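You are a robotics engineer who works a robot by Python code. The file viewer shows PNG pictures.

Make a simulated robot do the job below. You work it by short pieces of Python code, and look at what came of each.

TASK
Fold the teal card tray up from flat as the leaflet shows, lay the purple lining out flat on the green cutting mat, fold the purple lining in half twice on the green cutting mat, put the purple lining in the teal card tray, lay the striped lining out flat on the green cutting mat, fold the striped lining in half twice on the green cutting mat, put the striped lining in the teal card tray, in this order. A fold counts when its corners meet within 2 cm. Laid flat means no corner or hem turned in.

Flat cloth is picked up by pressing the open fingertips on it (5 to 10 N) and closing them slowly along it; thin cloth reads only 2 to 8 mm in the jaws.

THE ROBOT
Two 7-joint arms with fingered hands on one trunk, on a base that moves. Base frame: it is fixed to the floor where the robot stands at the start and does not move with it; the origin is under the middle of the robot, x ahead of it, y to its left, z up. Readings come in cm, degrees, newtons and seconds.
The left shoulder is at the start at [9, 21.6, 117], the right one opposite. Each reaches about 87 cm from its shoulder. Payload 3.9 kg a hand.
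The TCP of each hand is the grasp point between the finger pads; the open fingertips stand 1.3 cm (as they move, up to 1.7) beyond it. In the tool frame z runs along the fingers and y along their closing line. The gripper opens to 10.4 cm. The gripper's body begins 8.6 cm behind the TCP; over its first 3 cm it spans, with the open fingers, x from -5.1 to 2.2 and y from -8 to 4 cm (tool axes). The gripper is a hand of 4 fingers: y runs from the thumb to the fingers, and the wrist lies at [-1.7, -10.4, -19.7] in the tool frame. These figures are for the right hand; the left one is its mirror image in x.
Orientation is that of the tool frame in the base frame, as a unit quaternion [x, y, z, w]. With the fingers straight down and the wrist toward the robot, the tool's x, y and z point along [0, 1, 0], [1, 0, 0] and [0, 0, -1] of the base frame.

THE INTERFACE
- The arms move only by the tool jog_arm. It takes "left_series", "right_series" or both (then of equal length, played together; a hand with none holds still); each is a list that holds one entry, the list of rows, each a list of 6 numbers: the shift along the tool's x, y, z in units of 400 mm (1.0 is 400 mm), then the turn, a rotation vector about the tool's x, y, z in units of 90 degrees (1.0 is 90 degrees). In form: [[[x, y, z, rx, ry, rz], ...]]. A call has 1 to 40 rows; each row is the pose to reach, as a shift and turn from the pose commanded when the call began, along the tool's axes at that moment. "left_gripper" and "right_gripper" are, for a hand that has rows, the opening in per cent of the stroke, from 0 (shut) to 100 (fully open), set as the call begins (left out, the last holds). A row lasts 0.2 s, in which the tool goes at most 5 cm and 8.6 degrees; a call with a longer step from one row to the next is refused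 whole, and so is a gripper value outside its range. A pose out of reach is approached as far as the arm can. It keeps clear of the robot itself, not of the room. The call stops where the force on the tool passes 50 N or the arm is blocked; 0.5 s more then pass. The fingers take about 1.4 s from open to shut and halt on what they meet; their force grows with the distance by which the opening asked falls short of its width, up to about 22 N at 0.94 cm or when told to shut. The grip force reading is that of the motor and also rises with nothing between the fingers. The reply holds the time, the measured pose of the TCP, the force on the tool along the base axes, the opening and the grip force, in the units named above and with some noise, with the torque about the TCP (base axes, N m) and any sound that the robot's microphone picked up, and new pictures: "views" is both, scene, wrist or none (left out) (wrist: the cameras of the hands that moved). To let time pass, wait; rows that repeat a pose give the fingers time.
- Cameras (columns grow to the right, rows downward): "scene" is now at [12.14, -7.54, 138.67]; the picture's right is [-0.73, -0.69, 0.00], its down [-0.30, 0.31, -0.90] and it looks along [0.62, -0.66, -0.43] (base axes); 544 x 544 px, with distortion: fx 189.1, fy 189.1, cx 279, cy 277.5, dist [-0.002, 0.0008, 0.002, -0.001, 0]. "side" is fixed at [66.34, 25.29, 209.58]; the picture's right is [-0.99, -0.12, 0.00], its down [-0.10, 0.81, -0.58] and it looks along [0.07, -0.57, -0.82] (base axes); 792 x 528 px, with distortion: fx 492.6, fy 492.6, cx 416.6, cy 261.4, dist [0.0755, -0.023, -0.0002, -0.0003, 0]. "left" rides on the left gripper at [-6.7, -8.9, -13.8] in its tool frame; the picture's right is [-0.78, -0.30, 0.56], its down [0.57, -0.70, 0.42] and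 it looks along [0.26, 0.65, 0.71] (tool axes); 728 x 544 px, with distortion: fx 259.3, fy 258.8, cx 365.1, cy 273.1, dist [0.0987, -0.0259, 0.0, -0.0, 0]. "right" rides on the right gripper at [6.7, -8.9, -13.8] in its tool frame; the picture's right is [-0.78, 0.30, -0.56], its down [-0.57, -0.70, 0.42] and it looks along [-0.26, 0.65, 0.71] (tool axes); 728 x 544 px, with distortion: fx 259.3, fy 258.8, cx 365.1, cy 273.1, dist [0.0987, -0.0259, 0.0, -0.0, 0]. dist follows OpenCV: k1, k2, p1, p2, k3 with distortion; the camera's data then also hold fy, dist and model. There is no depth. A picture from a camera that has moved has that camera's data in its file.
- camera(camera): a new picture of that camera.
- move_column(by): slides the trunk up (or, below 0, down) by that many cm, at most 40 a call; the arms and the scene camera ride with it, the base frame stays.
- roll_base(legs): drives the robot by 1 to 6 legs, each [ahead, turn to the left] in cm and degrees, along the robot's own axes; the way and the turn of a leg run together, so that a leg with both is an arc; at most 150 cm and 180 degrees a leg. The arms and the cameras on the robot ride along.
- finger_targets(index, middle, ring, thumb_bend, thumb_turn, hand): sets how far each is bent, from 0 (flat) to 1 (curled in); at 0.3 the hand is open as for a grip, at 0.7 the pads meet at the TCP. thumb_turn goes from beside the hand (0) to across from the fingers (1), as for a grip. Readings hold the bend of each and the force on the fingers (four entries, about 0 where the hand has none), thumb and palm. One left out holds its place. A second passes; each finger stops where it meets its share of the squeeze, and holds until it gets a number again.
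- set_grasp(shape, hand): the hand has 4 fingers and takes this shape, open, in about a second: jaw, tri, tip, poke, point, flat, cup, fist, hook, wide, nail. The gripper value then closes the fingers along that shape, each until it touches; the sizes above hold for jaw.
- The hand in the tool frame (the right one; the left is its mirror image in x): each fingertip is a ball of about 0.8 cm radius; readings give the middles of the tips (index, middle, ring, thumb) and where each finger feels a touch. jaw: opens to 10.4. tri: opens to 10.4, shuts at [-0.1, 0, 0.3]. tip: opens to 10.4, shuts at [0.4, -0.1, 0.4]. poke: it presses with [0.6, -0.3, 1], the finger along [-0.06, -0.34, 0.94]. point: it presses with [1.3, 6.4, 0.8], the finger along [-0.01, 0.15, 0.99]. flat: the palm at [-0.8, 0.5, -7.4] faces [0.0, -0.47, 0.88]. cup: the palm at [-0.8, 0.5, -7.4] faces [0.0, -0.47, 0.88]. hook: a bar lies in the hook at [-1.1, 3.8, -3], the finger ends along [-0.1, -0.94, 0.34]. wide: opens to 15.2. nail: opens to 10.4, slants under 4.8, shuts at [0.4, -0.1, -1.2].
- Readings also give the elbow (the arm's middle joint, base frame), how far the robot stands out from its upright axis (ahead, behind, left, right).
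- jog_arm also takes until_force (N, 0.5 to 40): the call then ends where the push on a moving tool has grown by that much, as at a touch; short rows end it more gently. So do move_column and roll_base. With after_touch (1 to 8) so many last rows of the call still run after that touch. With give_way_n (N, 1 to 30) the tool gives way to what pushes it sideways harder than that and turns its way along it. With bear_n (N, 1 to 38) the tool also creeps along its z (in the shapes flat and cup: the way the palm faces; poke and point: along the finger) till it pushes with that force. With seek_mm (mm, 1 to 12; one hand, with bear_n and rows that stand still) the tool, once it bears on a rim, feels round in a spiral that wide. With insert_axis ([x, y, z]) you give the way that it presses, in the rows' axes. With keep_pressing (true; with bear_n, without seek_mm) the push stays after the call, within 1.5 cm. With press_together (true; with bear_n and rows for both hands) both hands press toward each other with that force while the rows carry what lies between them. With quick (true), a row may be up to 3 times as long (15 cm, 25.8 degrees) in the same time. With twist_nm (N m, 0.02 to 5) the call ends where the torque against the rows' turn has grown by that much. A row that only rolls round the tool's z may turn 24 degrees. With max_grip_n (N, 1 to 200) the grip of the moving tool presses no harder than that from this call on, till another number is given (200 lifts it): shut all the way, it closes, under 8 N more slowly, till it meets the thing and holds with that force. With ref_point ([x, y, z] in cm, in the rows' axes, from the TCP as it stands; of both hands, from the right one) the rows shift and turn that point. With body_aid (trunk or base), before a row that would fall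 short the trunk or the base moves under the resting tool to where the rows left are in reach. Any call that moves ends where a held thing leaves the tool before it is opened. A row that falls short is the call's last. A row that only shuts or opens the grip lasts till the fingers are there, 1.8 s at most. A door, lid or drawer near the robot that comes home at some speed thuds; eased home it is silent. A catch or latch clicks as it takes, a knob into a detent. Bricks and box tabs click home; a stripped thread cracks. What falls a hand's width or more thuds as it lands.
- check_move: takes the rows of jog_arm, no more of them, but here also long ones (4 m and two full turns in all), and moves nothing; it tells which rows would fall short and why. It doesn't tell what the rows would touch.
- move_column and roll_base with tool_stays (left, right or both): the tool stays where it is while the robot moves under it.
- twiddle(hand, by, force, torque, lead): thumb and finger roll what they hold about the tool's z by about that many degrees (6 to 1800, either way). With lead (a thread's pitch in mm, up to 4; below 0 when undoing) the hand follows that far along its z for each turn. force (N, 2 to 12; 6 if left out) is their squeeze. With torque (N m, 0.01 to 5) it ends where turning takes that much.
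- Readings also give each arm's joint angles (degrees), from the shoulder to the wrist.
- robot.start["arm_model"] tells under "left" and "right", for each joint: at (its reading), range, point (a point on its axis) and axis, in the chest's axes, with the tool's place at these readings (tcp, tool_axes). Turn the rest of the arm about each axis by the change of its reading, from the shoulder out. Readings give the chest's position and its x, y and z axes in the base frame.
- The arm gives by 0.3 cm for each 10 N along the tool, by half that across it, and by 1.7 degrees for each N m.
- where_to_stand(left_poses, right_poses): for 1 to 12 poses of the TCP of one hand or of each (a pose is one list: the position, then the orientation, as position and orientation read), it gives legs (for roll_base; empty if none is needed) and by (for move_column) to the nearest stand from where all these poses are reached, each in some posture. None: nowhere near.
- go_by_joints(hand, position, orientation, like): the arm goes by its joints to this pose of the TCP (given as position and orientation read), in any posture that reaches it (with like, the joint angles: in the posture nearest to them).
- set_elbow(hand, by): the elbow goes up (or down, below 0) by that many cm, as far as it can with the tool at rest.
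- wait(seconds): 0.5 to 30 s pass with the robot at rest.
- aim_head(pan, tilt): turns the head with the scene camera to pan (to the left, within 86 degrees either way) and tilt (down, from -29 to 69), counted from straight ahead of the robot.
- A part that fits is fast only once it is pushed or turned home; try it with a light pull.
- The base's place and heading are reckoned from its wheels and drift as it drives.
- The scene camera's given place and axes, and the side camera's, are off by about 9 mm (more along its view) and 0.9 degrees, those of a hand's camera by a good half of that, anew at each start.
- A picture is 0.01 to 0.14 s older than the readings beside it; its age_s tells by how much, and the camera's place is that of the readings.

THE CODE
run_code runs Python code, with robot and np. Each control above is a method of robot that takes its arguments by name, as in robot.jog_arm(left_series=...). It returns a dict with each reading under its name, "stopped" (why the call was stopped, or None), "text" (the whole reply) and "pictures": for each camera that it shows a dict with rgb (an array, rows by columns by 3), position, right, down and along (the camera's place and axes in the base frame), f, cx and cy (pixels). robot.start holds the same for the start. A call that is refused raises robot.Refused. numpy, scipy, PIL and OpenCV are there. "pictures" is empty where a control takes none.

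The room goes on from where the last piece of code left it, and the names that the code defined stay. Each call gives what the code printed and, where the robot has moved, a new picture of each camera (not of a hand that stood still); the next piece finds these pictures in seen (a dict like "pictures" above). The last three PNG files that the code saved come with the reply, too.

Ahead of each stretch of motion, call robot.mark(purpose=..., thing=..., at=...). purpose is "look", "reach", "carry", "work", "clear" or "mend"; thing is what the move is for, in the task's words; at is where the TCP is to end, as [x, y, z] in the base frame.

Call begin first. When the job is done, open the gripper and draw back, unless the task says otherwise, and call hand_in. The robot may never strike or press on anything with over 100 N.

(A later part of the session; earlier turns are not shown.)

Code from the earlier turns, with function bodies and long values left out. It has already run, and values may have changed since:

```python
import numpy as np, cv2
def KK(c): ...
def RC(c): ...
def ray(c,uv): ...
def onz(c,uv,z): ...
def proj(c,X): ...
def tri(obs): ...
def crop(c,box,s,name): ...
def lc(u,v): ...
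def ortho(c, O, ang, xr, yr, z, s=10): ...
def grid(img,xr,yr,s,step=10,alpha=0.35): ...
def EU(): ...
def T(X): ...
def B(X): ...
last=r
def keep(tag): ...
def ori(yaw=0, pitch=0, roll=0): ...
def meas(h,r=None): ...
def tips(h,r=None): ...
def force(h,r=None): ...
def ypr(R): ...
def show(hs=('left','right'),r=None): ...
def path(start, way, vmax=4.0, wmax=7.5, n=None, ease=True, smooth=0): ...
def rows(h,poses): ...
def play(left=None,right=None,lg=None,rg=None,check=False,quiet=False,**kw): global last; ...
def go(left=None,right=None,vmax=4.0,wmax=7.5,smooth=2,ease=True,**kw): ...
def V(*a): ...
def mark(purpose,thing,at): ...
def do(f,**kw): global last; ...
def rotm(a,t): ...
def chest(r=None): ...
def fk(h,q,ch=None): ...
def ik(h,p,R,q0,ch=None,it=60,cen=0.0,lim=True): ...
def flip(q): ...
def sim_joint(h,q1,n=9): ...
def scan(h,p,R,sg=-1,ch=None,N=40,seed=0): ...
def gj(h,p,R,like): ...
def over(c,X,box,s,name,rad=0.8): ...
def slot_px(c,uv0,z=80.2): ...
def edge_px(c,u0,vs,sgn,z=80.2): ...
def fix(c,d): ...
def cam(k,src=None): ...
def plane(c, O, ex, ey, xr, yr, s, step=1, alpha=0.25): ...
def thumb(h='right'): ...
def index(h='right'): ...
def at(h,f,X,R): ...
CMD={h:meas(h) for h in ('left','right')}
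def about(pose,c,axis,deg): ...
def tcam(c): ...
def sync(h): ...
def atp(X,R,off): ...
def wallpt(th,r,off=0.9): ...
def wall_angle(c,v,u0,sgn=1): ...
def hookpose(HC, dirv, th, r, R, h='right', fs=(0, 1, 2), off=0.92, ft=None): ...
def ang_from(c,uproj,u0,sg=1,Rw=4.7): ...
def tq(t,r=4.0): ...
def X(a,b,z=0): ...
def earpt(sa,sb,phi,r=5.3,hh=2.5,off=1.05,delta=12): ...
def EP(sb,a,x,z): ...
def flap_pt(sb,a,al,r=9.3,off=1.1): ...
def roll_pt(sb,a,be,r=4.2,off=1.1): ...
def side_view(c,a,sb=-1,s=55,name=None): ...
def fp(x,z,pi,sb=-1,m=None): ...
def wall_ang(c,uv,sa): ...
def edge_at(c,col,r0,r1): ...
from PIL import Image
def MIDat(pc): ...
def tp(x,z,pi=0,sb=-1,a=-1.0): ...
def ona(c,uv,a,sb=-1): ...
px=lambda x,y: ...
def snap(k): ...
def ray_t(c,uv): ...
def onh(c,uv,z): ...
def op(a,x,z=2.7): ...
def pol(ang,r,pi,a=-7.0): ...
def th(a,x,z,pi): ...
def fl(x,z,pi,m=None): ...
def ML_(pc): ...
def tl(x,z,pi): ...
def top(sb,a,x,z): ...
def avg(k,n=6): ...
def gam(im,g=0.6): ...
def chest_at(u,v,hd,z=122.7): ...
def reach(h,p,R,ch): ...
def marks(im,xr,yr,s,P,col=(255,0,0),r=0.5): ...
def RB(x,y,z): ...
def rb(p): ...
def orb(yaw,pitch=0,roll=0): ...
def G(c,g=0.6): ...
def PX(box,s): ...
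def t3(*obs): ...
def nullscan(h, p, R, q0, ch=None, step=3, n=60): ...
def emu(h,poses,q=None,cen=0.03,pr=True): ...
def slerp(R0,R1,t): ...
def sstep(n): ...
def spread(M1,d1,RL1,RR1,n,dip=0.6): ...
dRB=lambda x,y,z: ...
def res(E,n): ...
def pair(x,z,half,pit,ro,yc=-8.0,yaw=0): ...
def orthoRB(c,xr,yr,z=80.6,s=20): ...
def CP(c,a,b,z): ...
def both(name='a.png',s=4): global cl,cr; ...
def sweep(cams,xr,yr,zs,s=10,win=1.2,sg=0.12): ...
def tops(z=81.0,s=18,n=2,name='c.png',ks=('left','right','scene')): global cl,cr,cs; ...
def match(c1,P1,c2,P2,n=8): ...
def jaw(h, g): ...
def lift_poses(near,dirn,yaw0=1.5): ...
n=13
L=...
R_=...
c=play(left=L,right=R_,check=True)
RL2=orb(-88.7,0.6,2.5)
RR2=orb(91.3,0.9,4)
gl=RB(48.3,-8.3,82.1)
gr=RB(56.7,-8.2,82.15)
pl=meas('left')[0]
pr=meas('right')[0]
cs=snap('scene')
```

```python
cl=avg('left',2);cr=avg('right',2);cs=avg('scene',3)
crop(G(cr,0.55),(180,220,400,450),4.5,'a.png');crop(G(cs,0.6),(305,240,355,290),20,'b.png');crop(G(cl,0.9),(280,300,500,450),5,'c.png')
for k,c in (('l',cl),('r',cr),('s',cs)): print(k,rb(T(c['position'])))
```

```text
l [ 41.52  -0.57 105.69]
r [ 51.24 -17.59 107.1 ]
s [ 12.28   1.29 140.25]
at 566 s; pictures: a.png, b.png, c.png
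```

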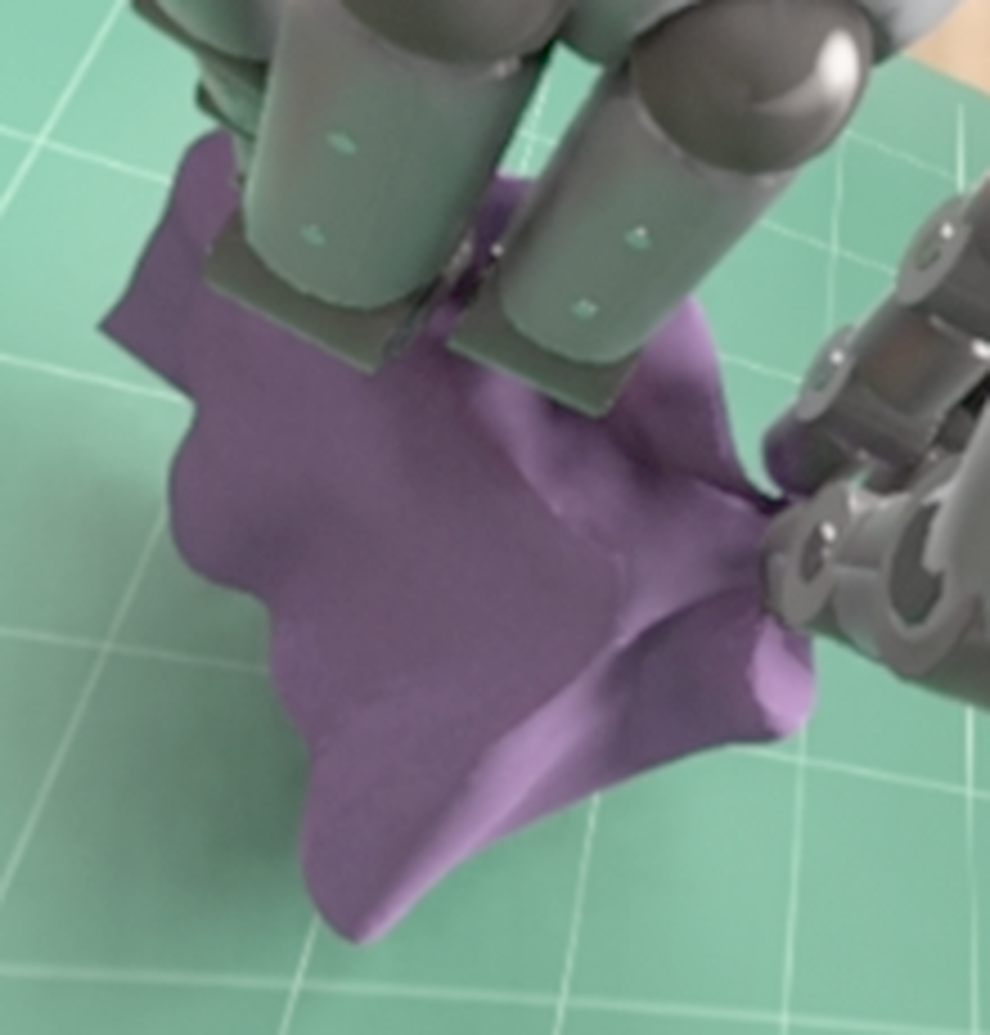

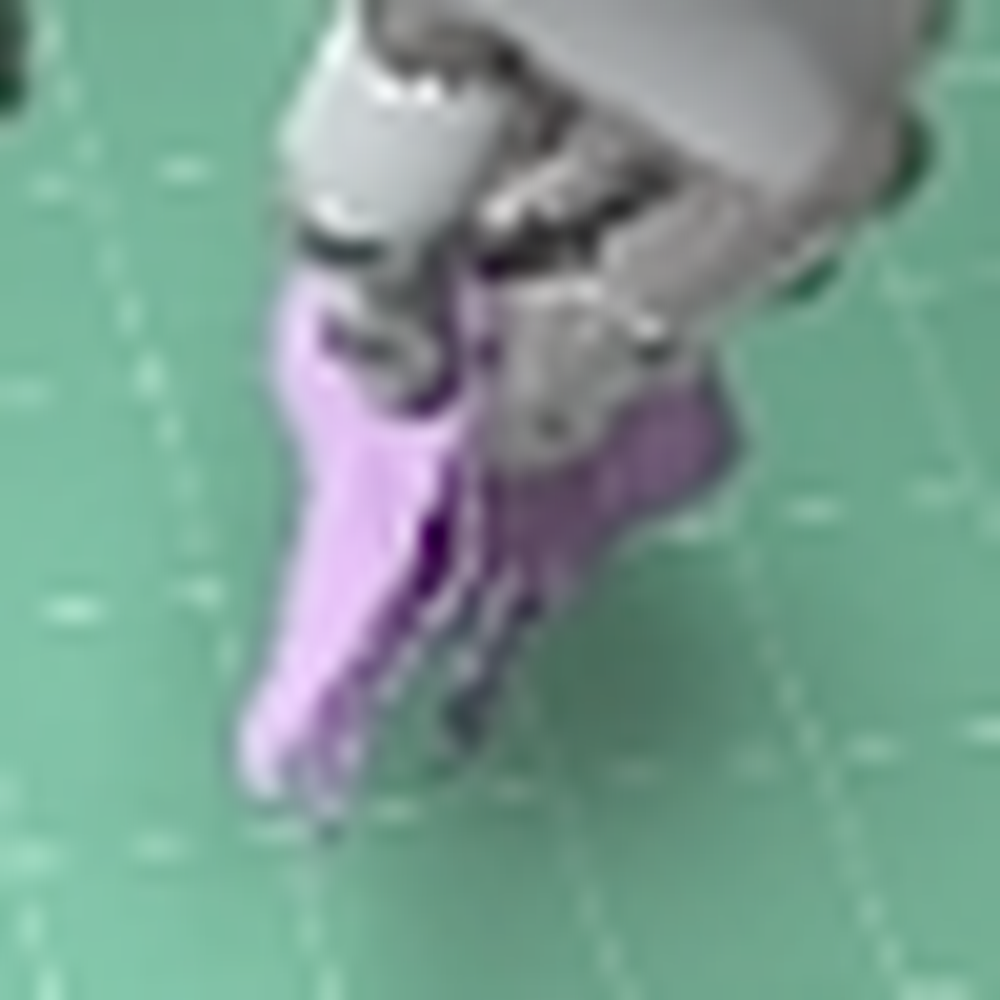

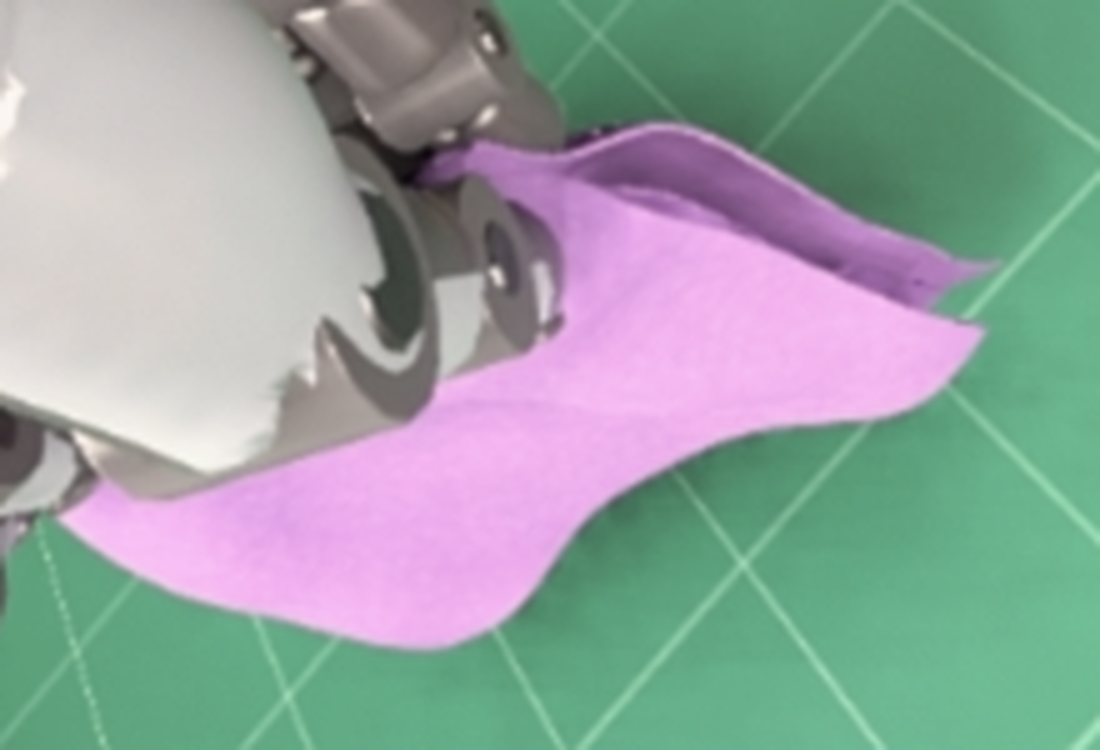

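```python
pl=CMD['left'][0];pr=CMD['right'][0]
W=[(0.3,-1.6,0),(1.8,-2.9,2),(5.3,-4.8,8),(8.8,-7.3,15),(11.6,-9.6,21)]
n=18
L=path(CMD['left'],[(pl+dRB(0.1,y,z),orb(-88.7,t,2.5)) for y,z,t in W],n=n,smooth=2,wmax=3,vmax=1.5)
R_=path(CMD['right'],[(pr+dRB(-0.1,y,z),orb(91.3,-t,4)) for y,z,t in W],n=n,smooth=2,wmax=3,vmax=1.5)
print(max(np.linalg.norm((a[0]-b[0])-(pl-pr)) for a,b in zip(L,R_)))
emu('left',L);emu('right',R_)
c=play(left=L,right=R_,check=True)
if 'every row' in c['text']:
    mark('work','purple lining',R_[-1][0])
    play(left=L,right=R_,until_force=7)
    both();tops(z=80.9,n=1)
```

```text
0.20000000000001747
left end [  70.   59. -112.   99.   14.   24.   43.] maxstep 3 err 0.0 elb [ 82.  17. 120.]
right end [  83.   20. -105.   48.  -54.   56.  121.] maxstep 3 err 0.0 elb [ 69. -45. 119.]
every row is in reach
left fingertips at the last pose, as now bent (base frame): [[50.8, -74.3, 83.2], [51.7, -75.9, 83.2], [52.9, -77.2, 83.6], [52.6, -74.2, 82.8]]
right fingertips at the last pose, as now bent (base frame): [[55.3, -81.1, 83.3], [56.1, -82.7, 83.2], [57.3, -84.1, 83.3], [54.5, -82.6, 83.8]]
t 573.4 stopped None ["left joints allow a turn about the tool's z of: [80.0, -170.0]", "right joints allow a turn about the tool's z of: [40.0, -20.0]", 'stops so far: 2, the hardest at 71 N']
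  left p [ 87.43 -24.1   83.6 ] ypr [-107.    20.8    2.3] F [ 1.5 -0.8  0.2] open 0.02 grip 14.6 ff [0.0, 0.1, 0.0, 0.0, 0.0, 0.0] elb [ 83.  15. 123.] q [  79   57 -122  102   32   25   30]
  right p [ 95.23 -26.58  83.61] ypr [ 73.3 -20.9   4. ] F [-0.6  1.5 -0.5] open 0.02 grip 13.9 ff [0.0, 0.1, 0.0, 0.2, 0.0, 0.0] elb [ 70. -43. 123.] q [  92   17 -126   52  -28   48  114]
at 573 s; pictures: scene, right, left, side, a.png, c.png
```

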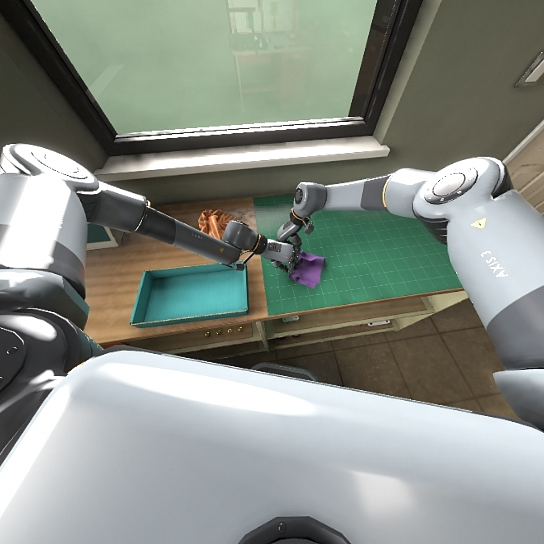

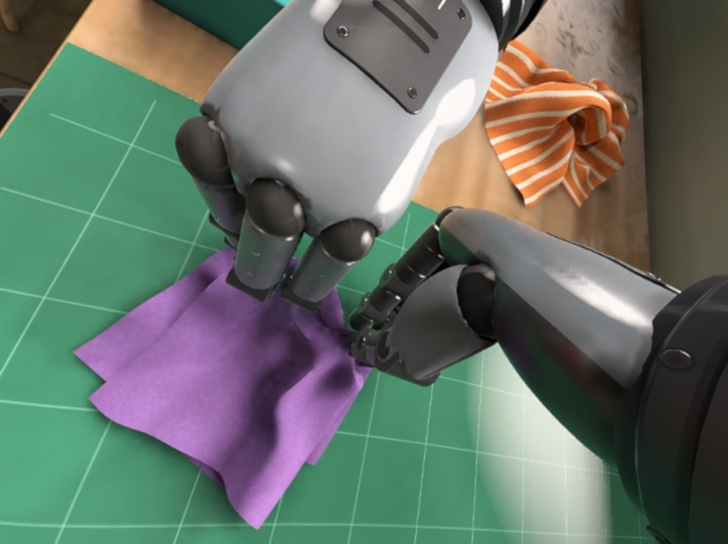

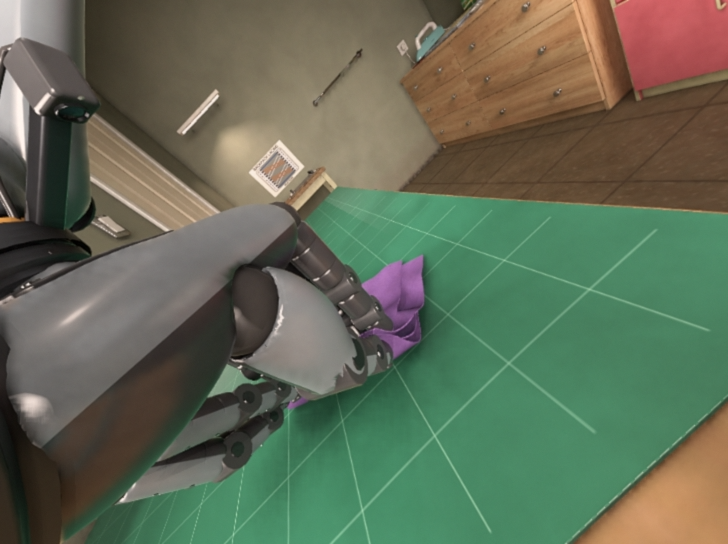

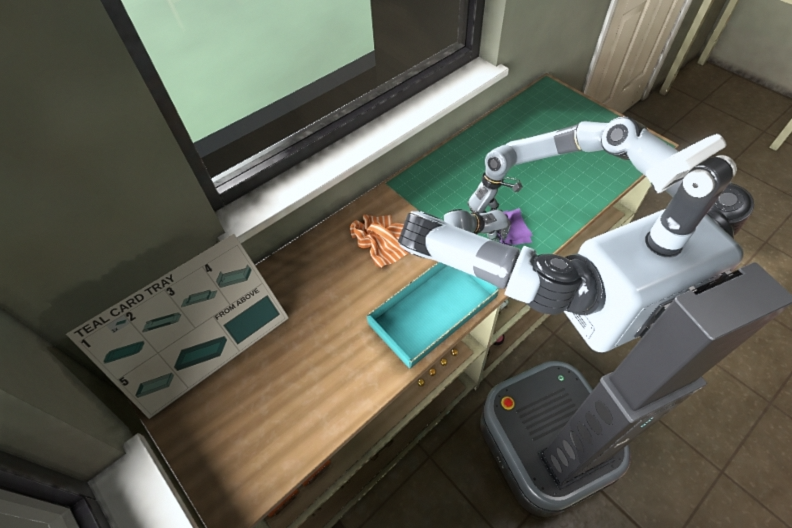

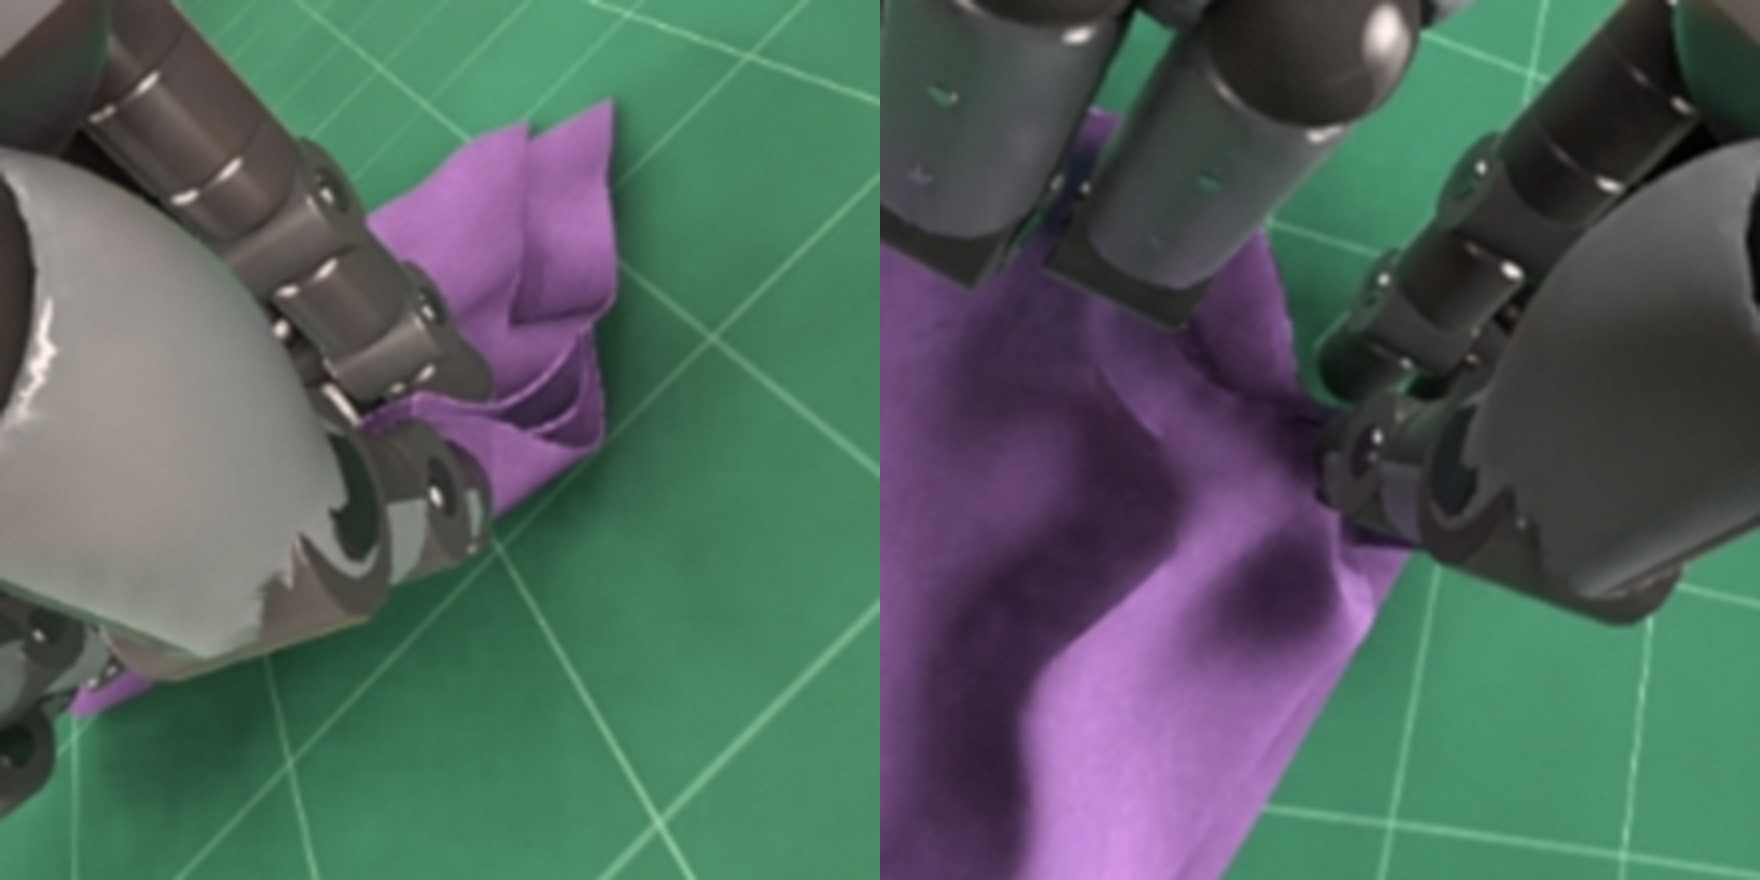

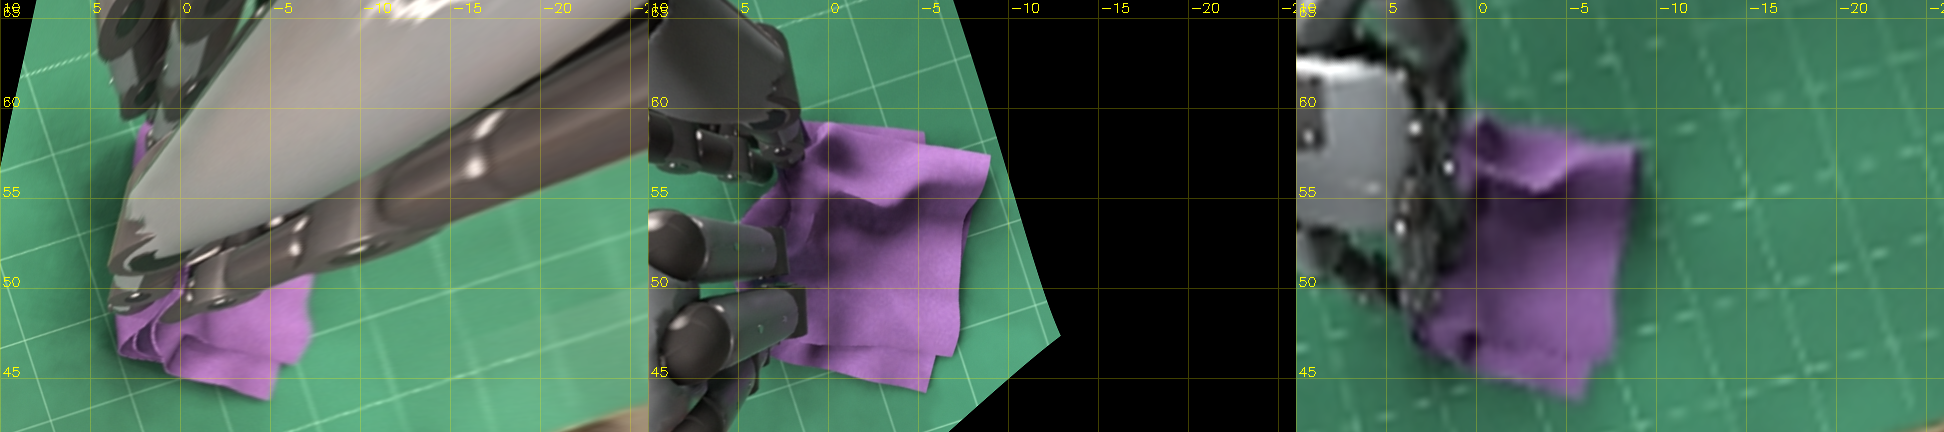

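```python
cl=avg('left',6);cr=avg('right',6);cs=avg('scene',6)
crop(G(cl,0.8),(350,245,440,365),10,'a.png');crop(G(cr,0.75),(60,230,380,540),3.6,'b.png');crop(G(cs,0.7),(285,240,335,295),18,'c.png')
```

```text
at 573 s; pictures: a.png, b.png, c.png
```

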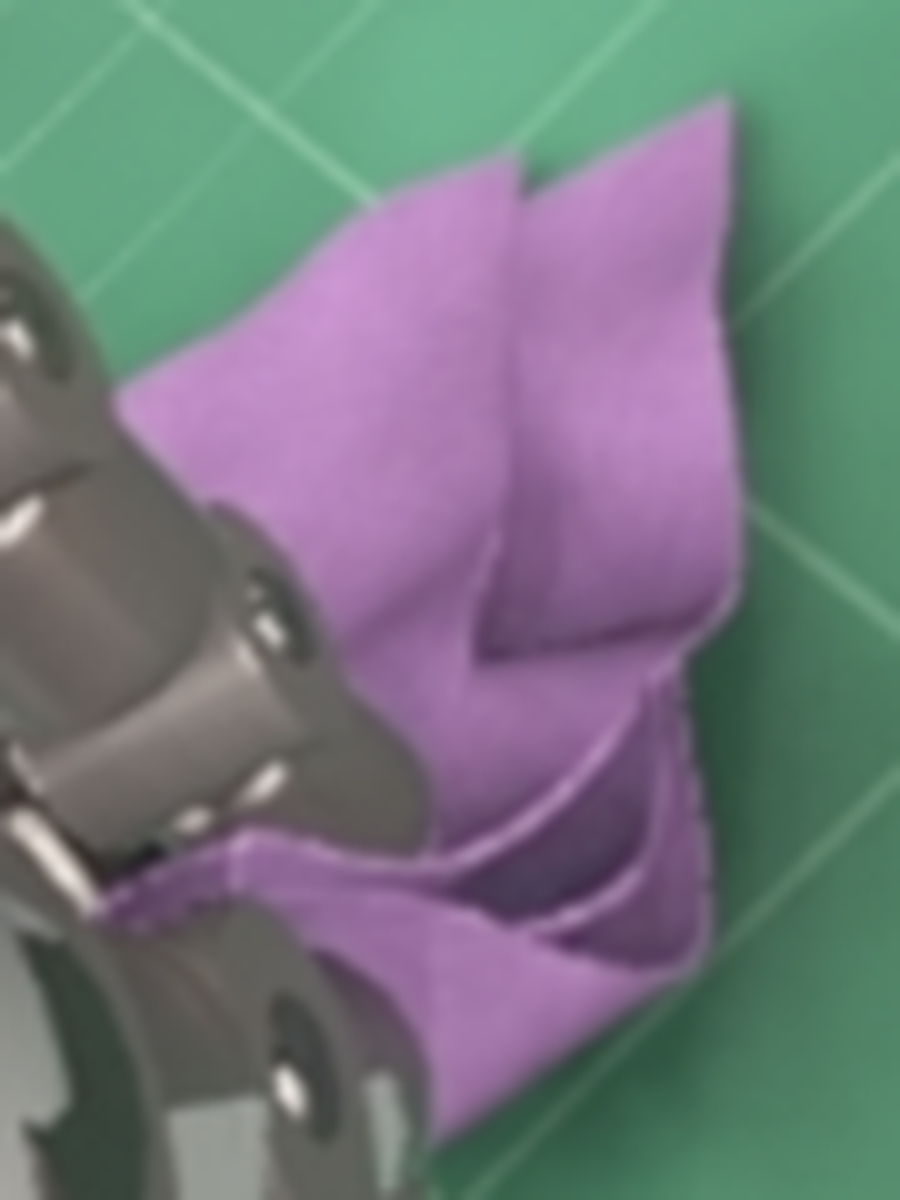

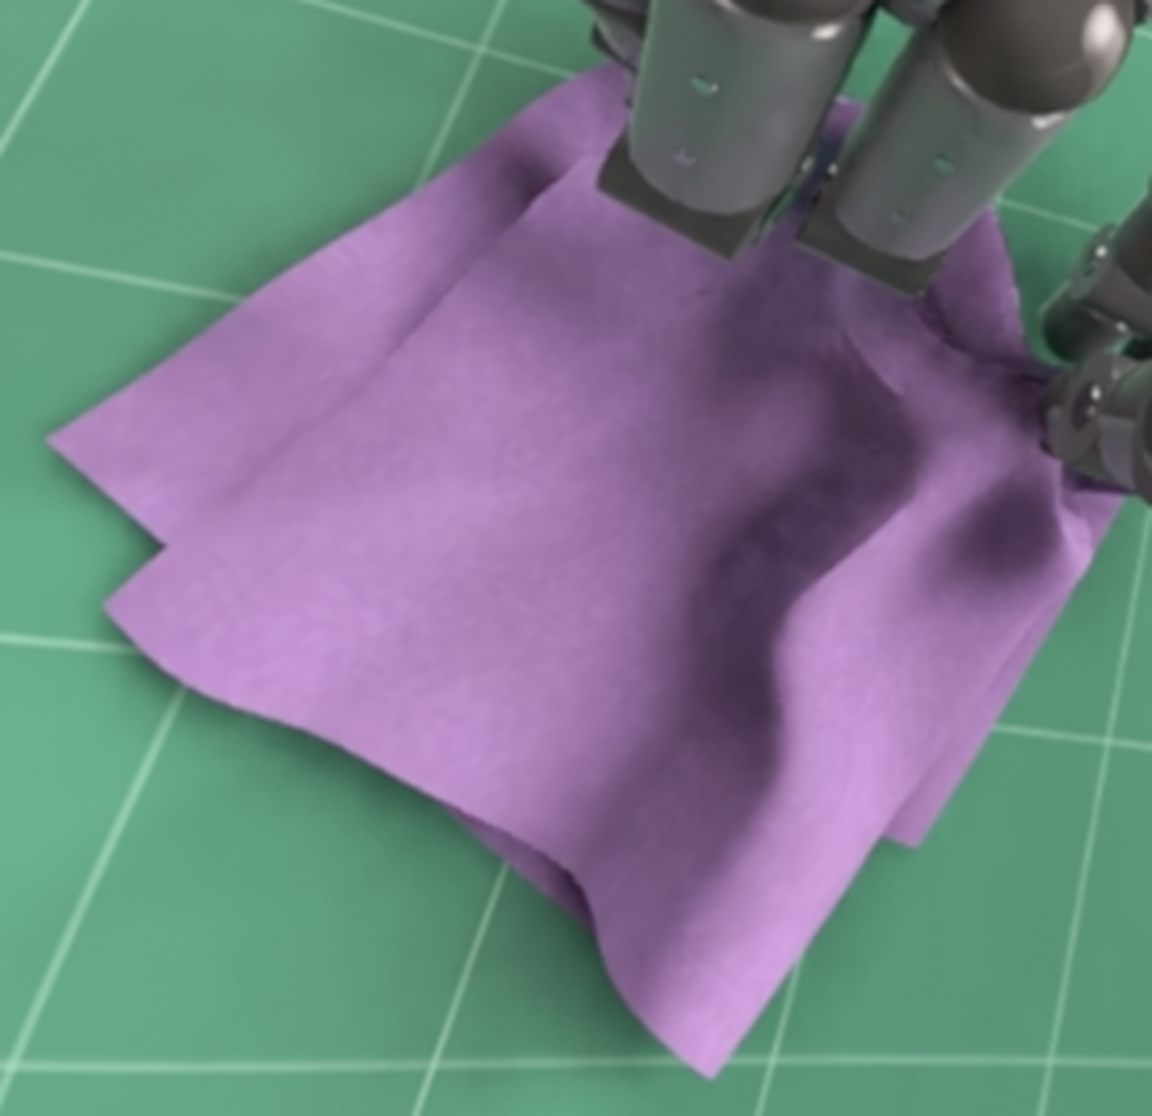

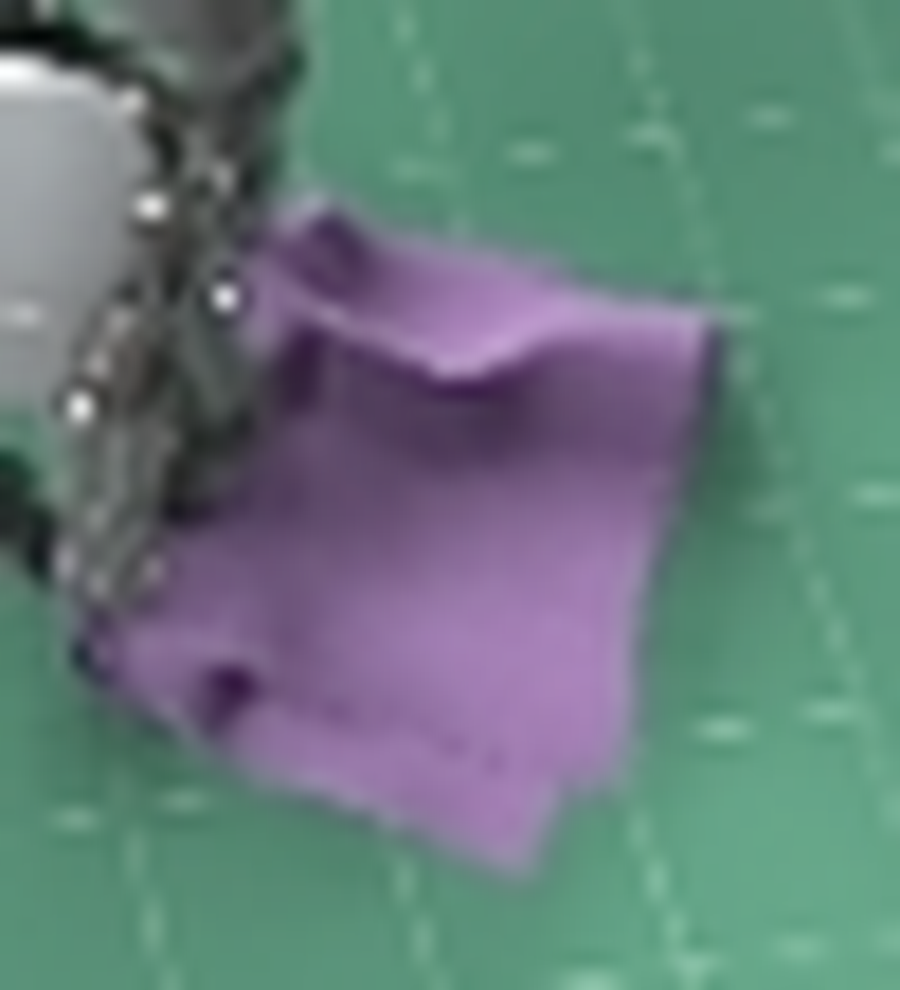

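```python
pl=CMD['left'][0];pr=CMD['right'][0]
L=[CMD['left']]*3+path(CMD['left'],[(pl+dRB(0,1.2,1.5),orb(-88,20,2)),(pl+dRB(-0.5,3.5,6),orb(-80,12,0)),(pl+dRB(-1,5,8.5),orb(-70,8,0))],n=9,smooth=2)
R_=[CMD['right']]*3+path(CMD['right'],[(pr+dRB(0.2,0.5,2.0),orb(91,-20,4)),(pr+dRB(1,-1,6.5),orb(85,-14,3)),(pr+dRB(1,-7,8.5),orb(72,-5,0))],n=9,smooth=2)
c=play(left=L,right=R_,check=True)
if 'every row' in c['text']:
    mark('clear','purple lining',R_[-1][0])
    play(left=L,right=R_,lg=32,rg=32)
    xr=(40,64);yr=(-14,12)
    tops(z=81,s=24,n=3)
    crop(G(cl,0.8),(300,170,520,390),5,'a.png');crop(G(cr,0.8),(150,130,450,400),4,'b.png')
```

```text
every row is in reach
left fingertips at the last pose, as now bent (base frame): [[54.5, -71.1, 91.7], [55.8, -72.3, 91.5], [57.4, -73.2, 92.0], [56.1, -70.4, 91.6]]
right fingertips at the last pose, as now bent (base frame): [[50.1, -85.5, 91.7], [50.5, -87.3, 91.7], [51.0, -89.0, 92.0], [48.9, -86.7, 91.9]]
t 577.1 stopped None ["left joints allow a turn about the tool's z of: [360.0, -150.0]", "right joints allow a turn about the tool's z of: [30.0, -80.0]", 'stops so far: 2, the hardest at 71 N']
  left p [ 88.12 -19.16  92.08] ypr [-88.4   8.    0.1] F [-0.3  0.2  0.8] open 3.26 grip 0.0 ff [0.0, 0.0, 0.1, 0.0, 0.0, 0.0] elb [ 80.  20. 132.] q [ 100   72 -132  124   31    3   48]
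  right p [ 94.11 -33.63  91.93] ypr [53.8 -5.   0. ] F [-0.1 -0.1  0.2] open 3.4 grip 0.0 ff [0.0, 0.0, 0.1, 0.0, 0.0, 0.1] elb [ 63. -55. 130.] q [  98   48 -122   83  -28   29  119]
at 577 s; pictures: scene, right, left, side, c.png, a.png, b.png
```

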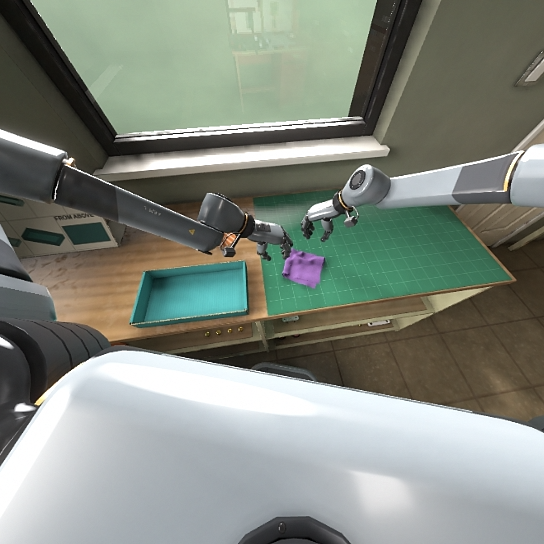

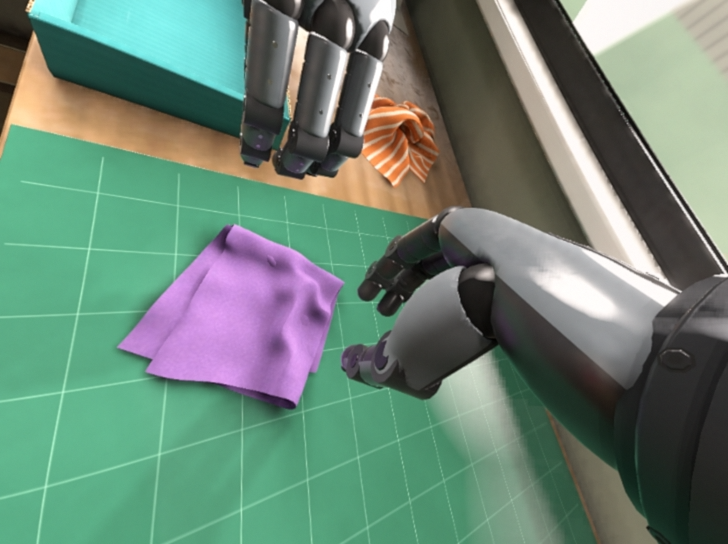

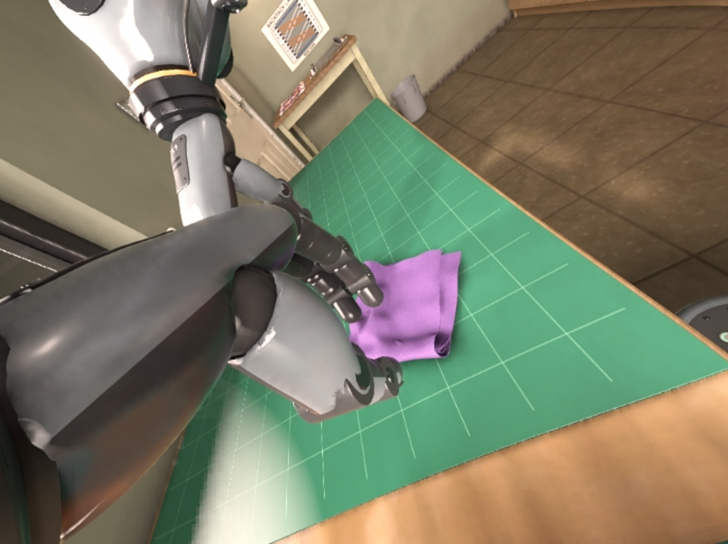

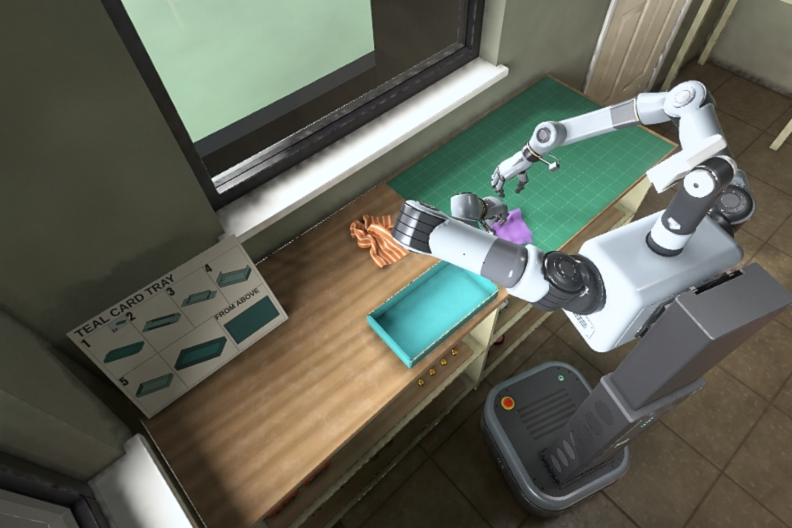

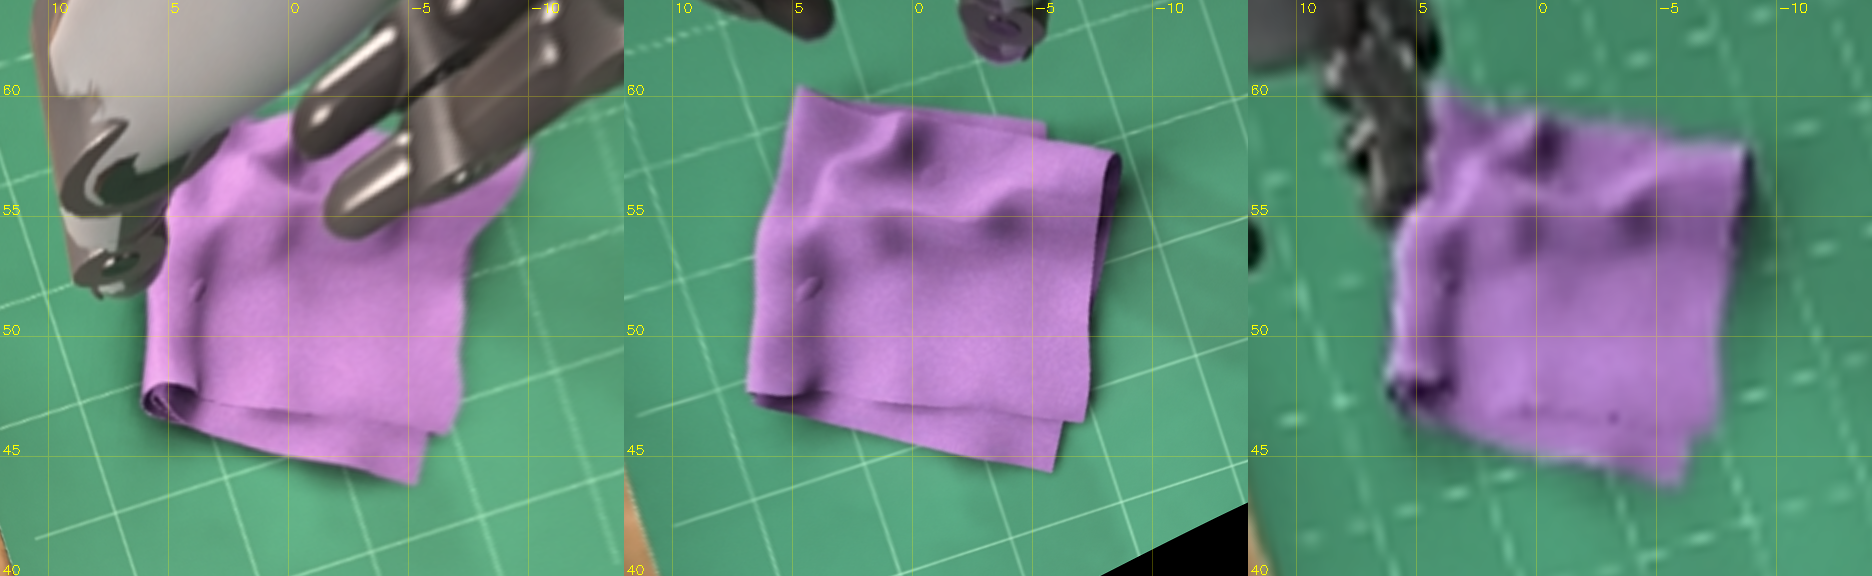

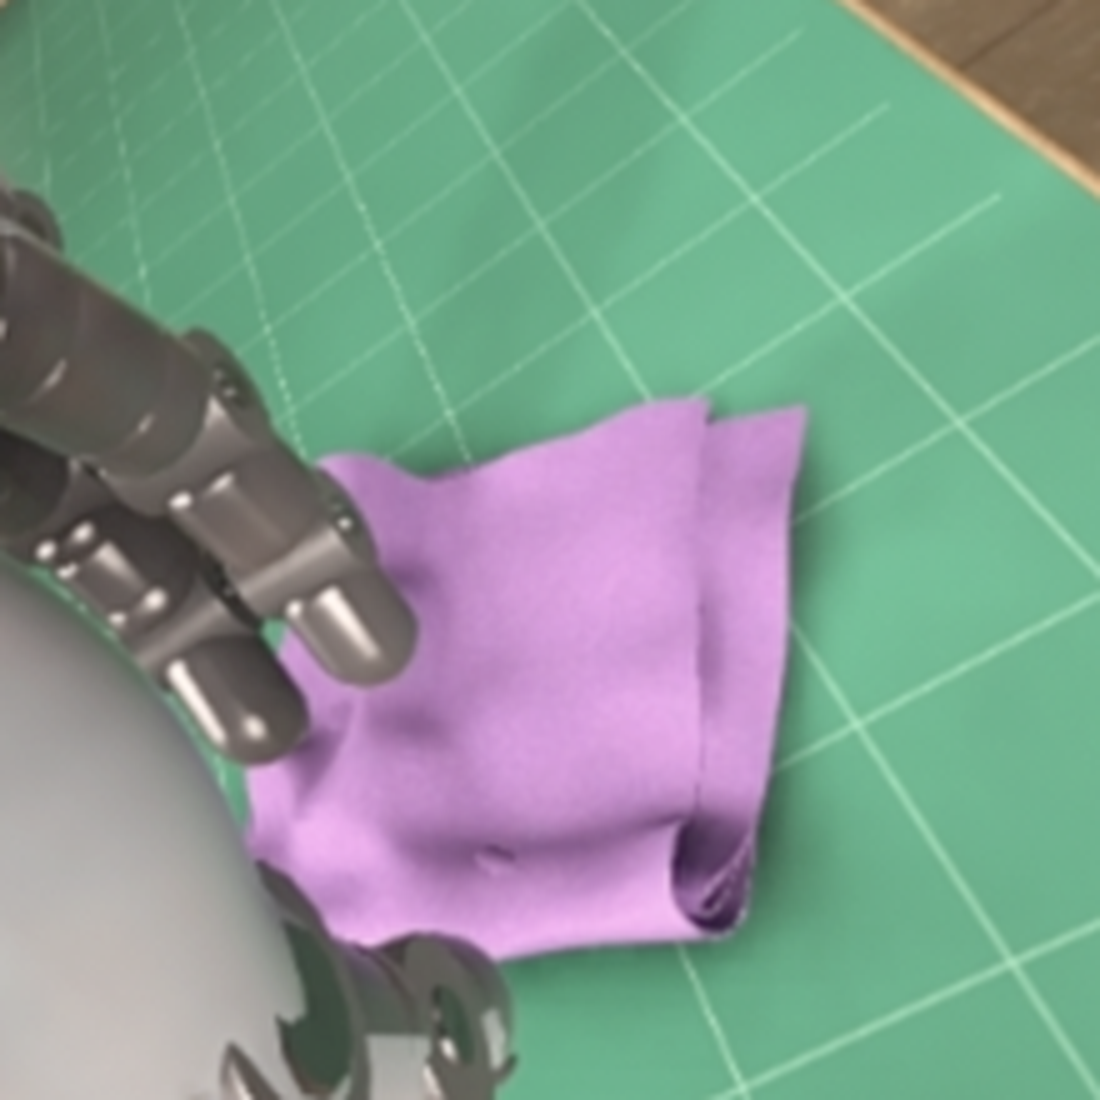

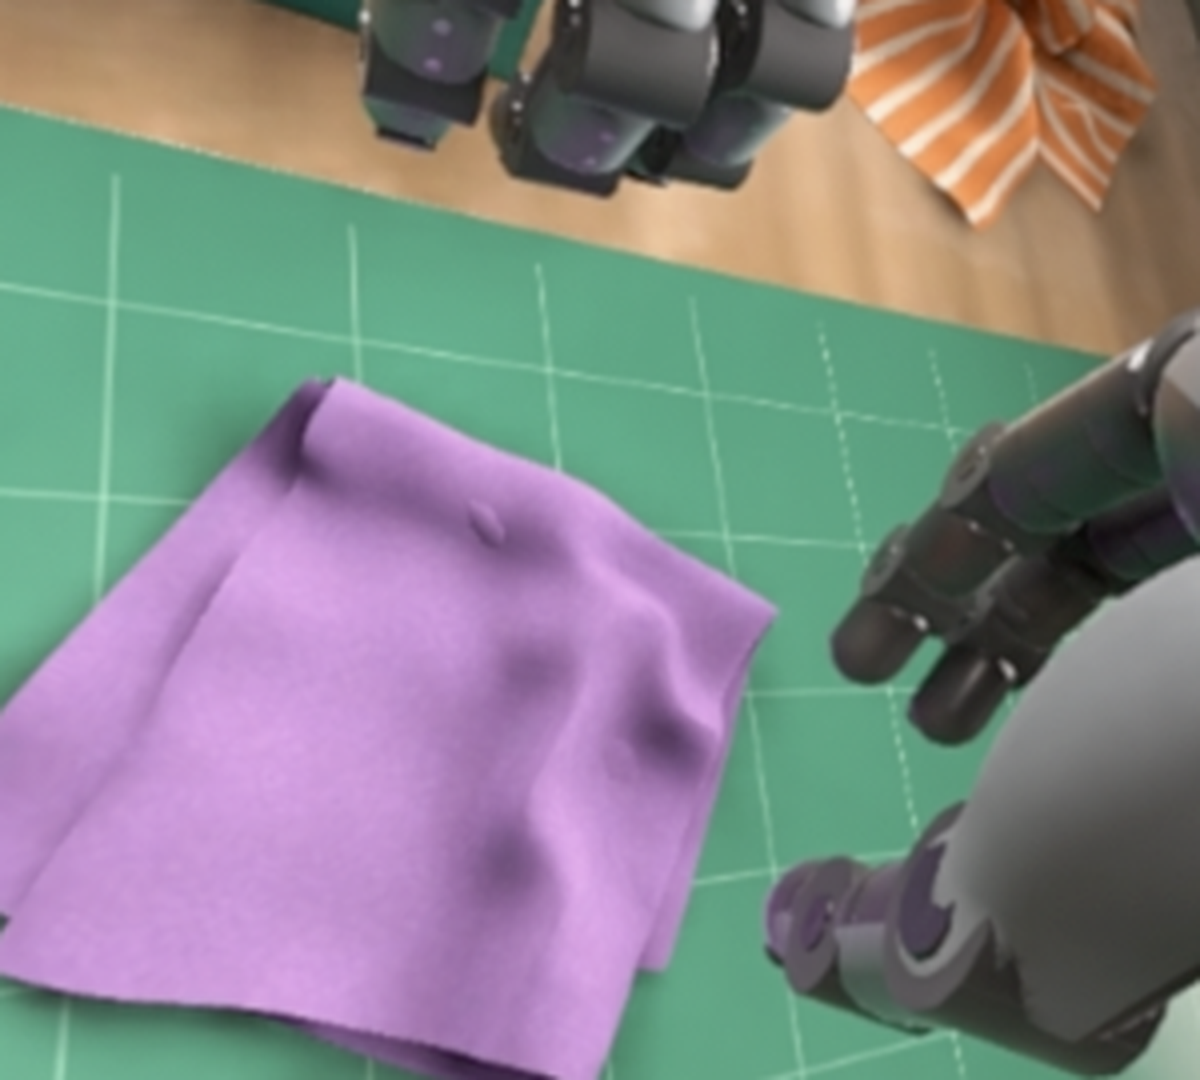

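```python
cl=avg('left',5);cr=avg('right',5);cs=avg('scene',8);cd=avg('side',8)
Image.fromarray(np.hstack([grid(orthoRB(c,xr,yr,z,24),xr,yr,24,2,0.15) for c,z in ((cr,80.6),(cr,82),(cs,82))])).save('c.png')
crop(G(cr,0.8),(200,200,360,420),5.5,'a.png');crop(G(cs,0.7),(278,243,332,295),18,'b.png')
```

```text
at 577 s; pictures: c.png, a.png, b.png
```

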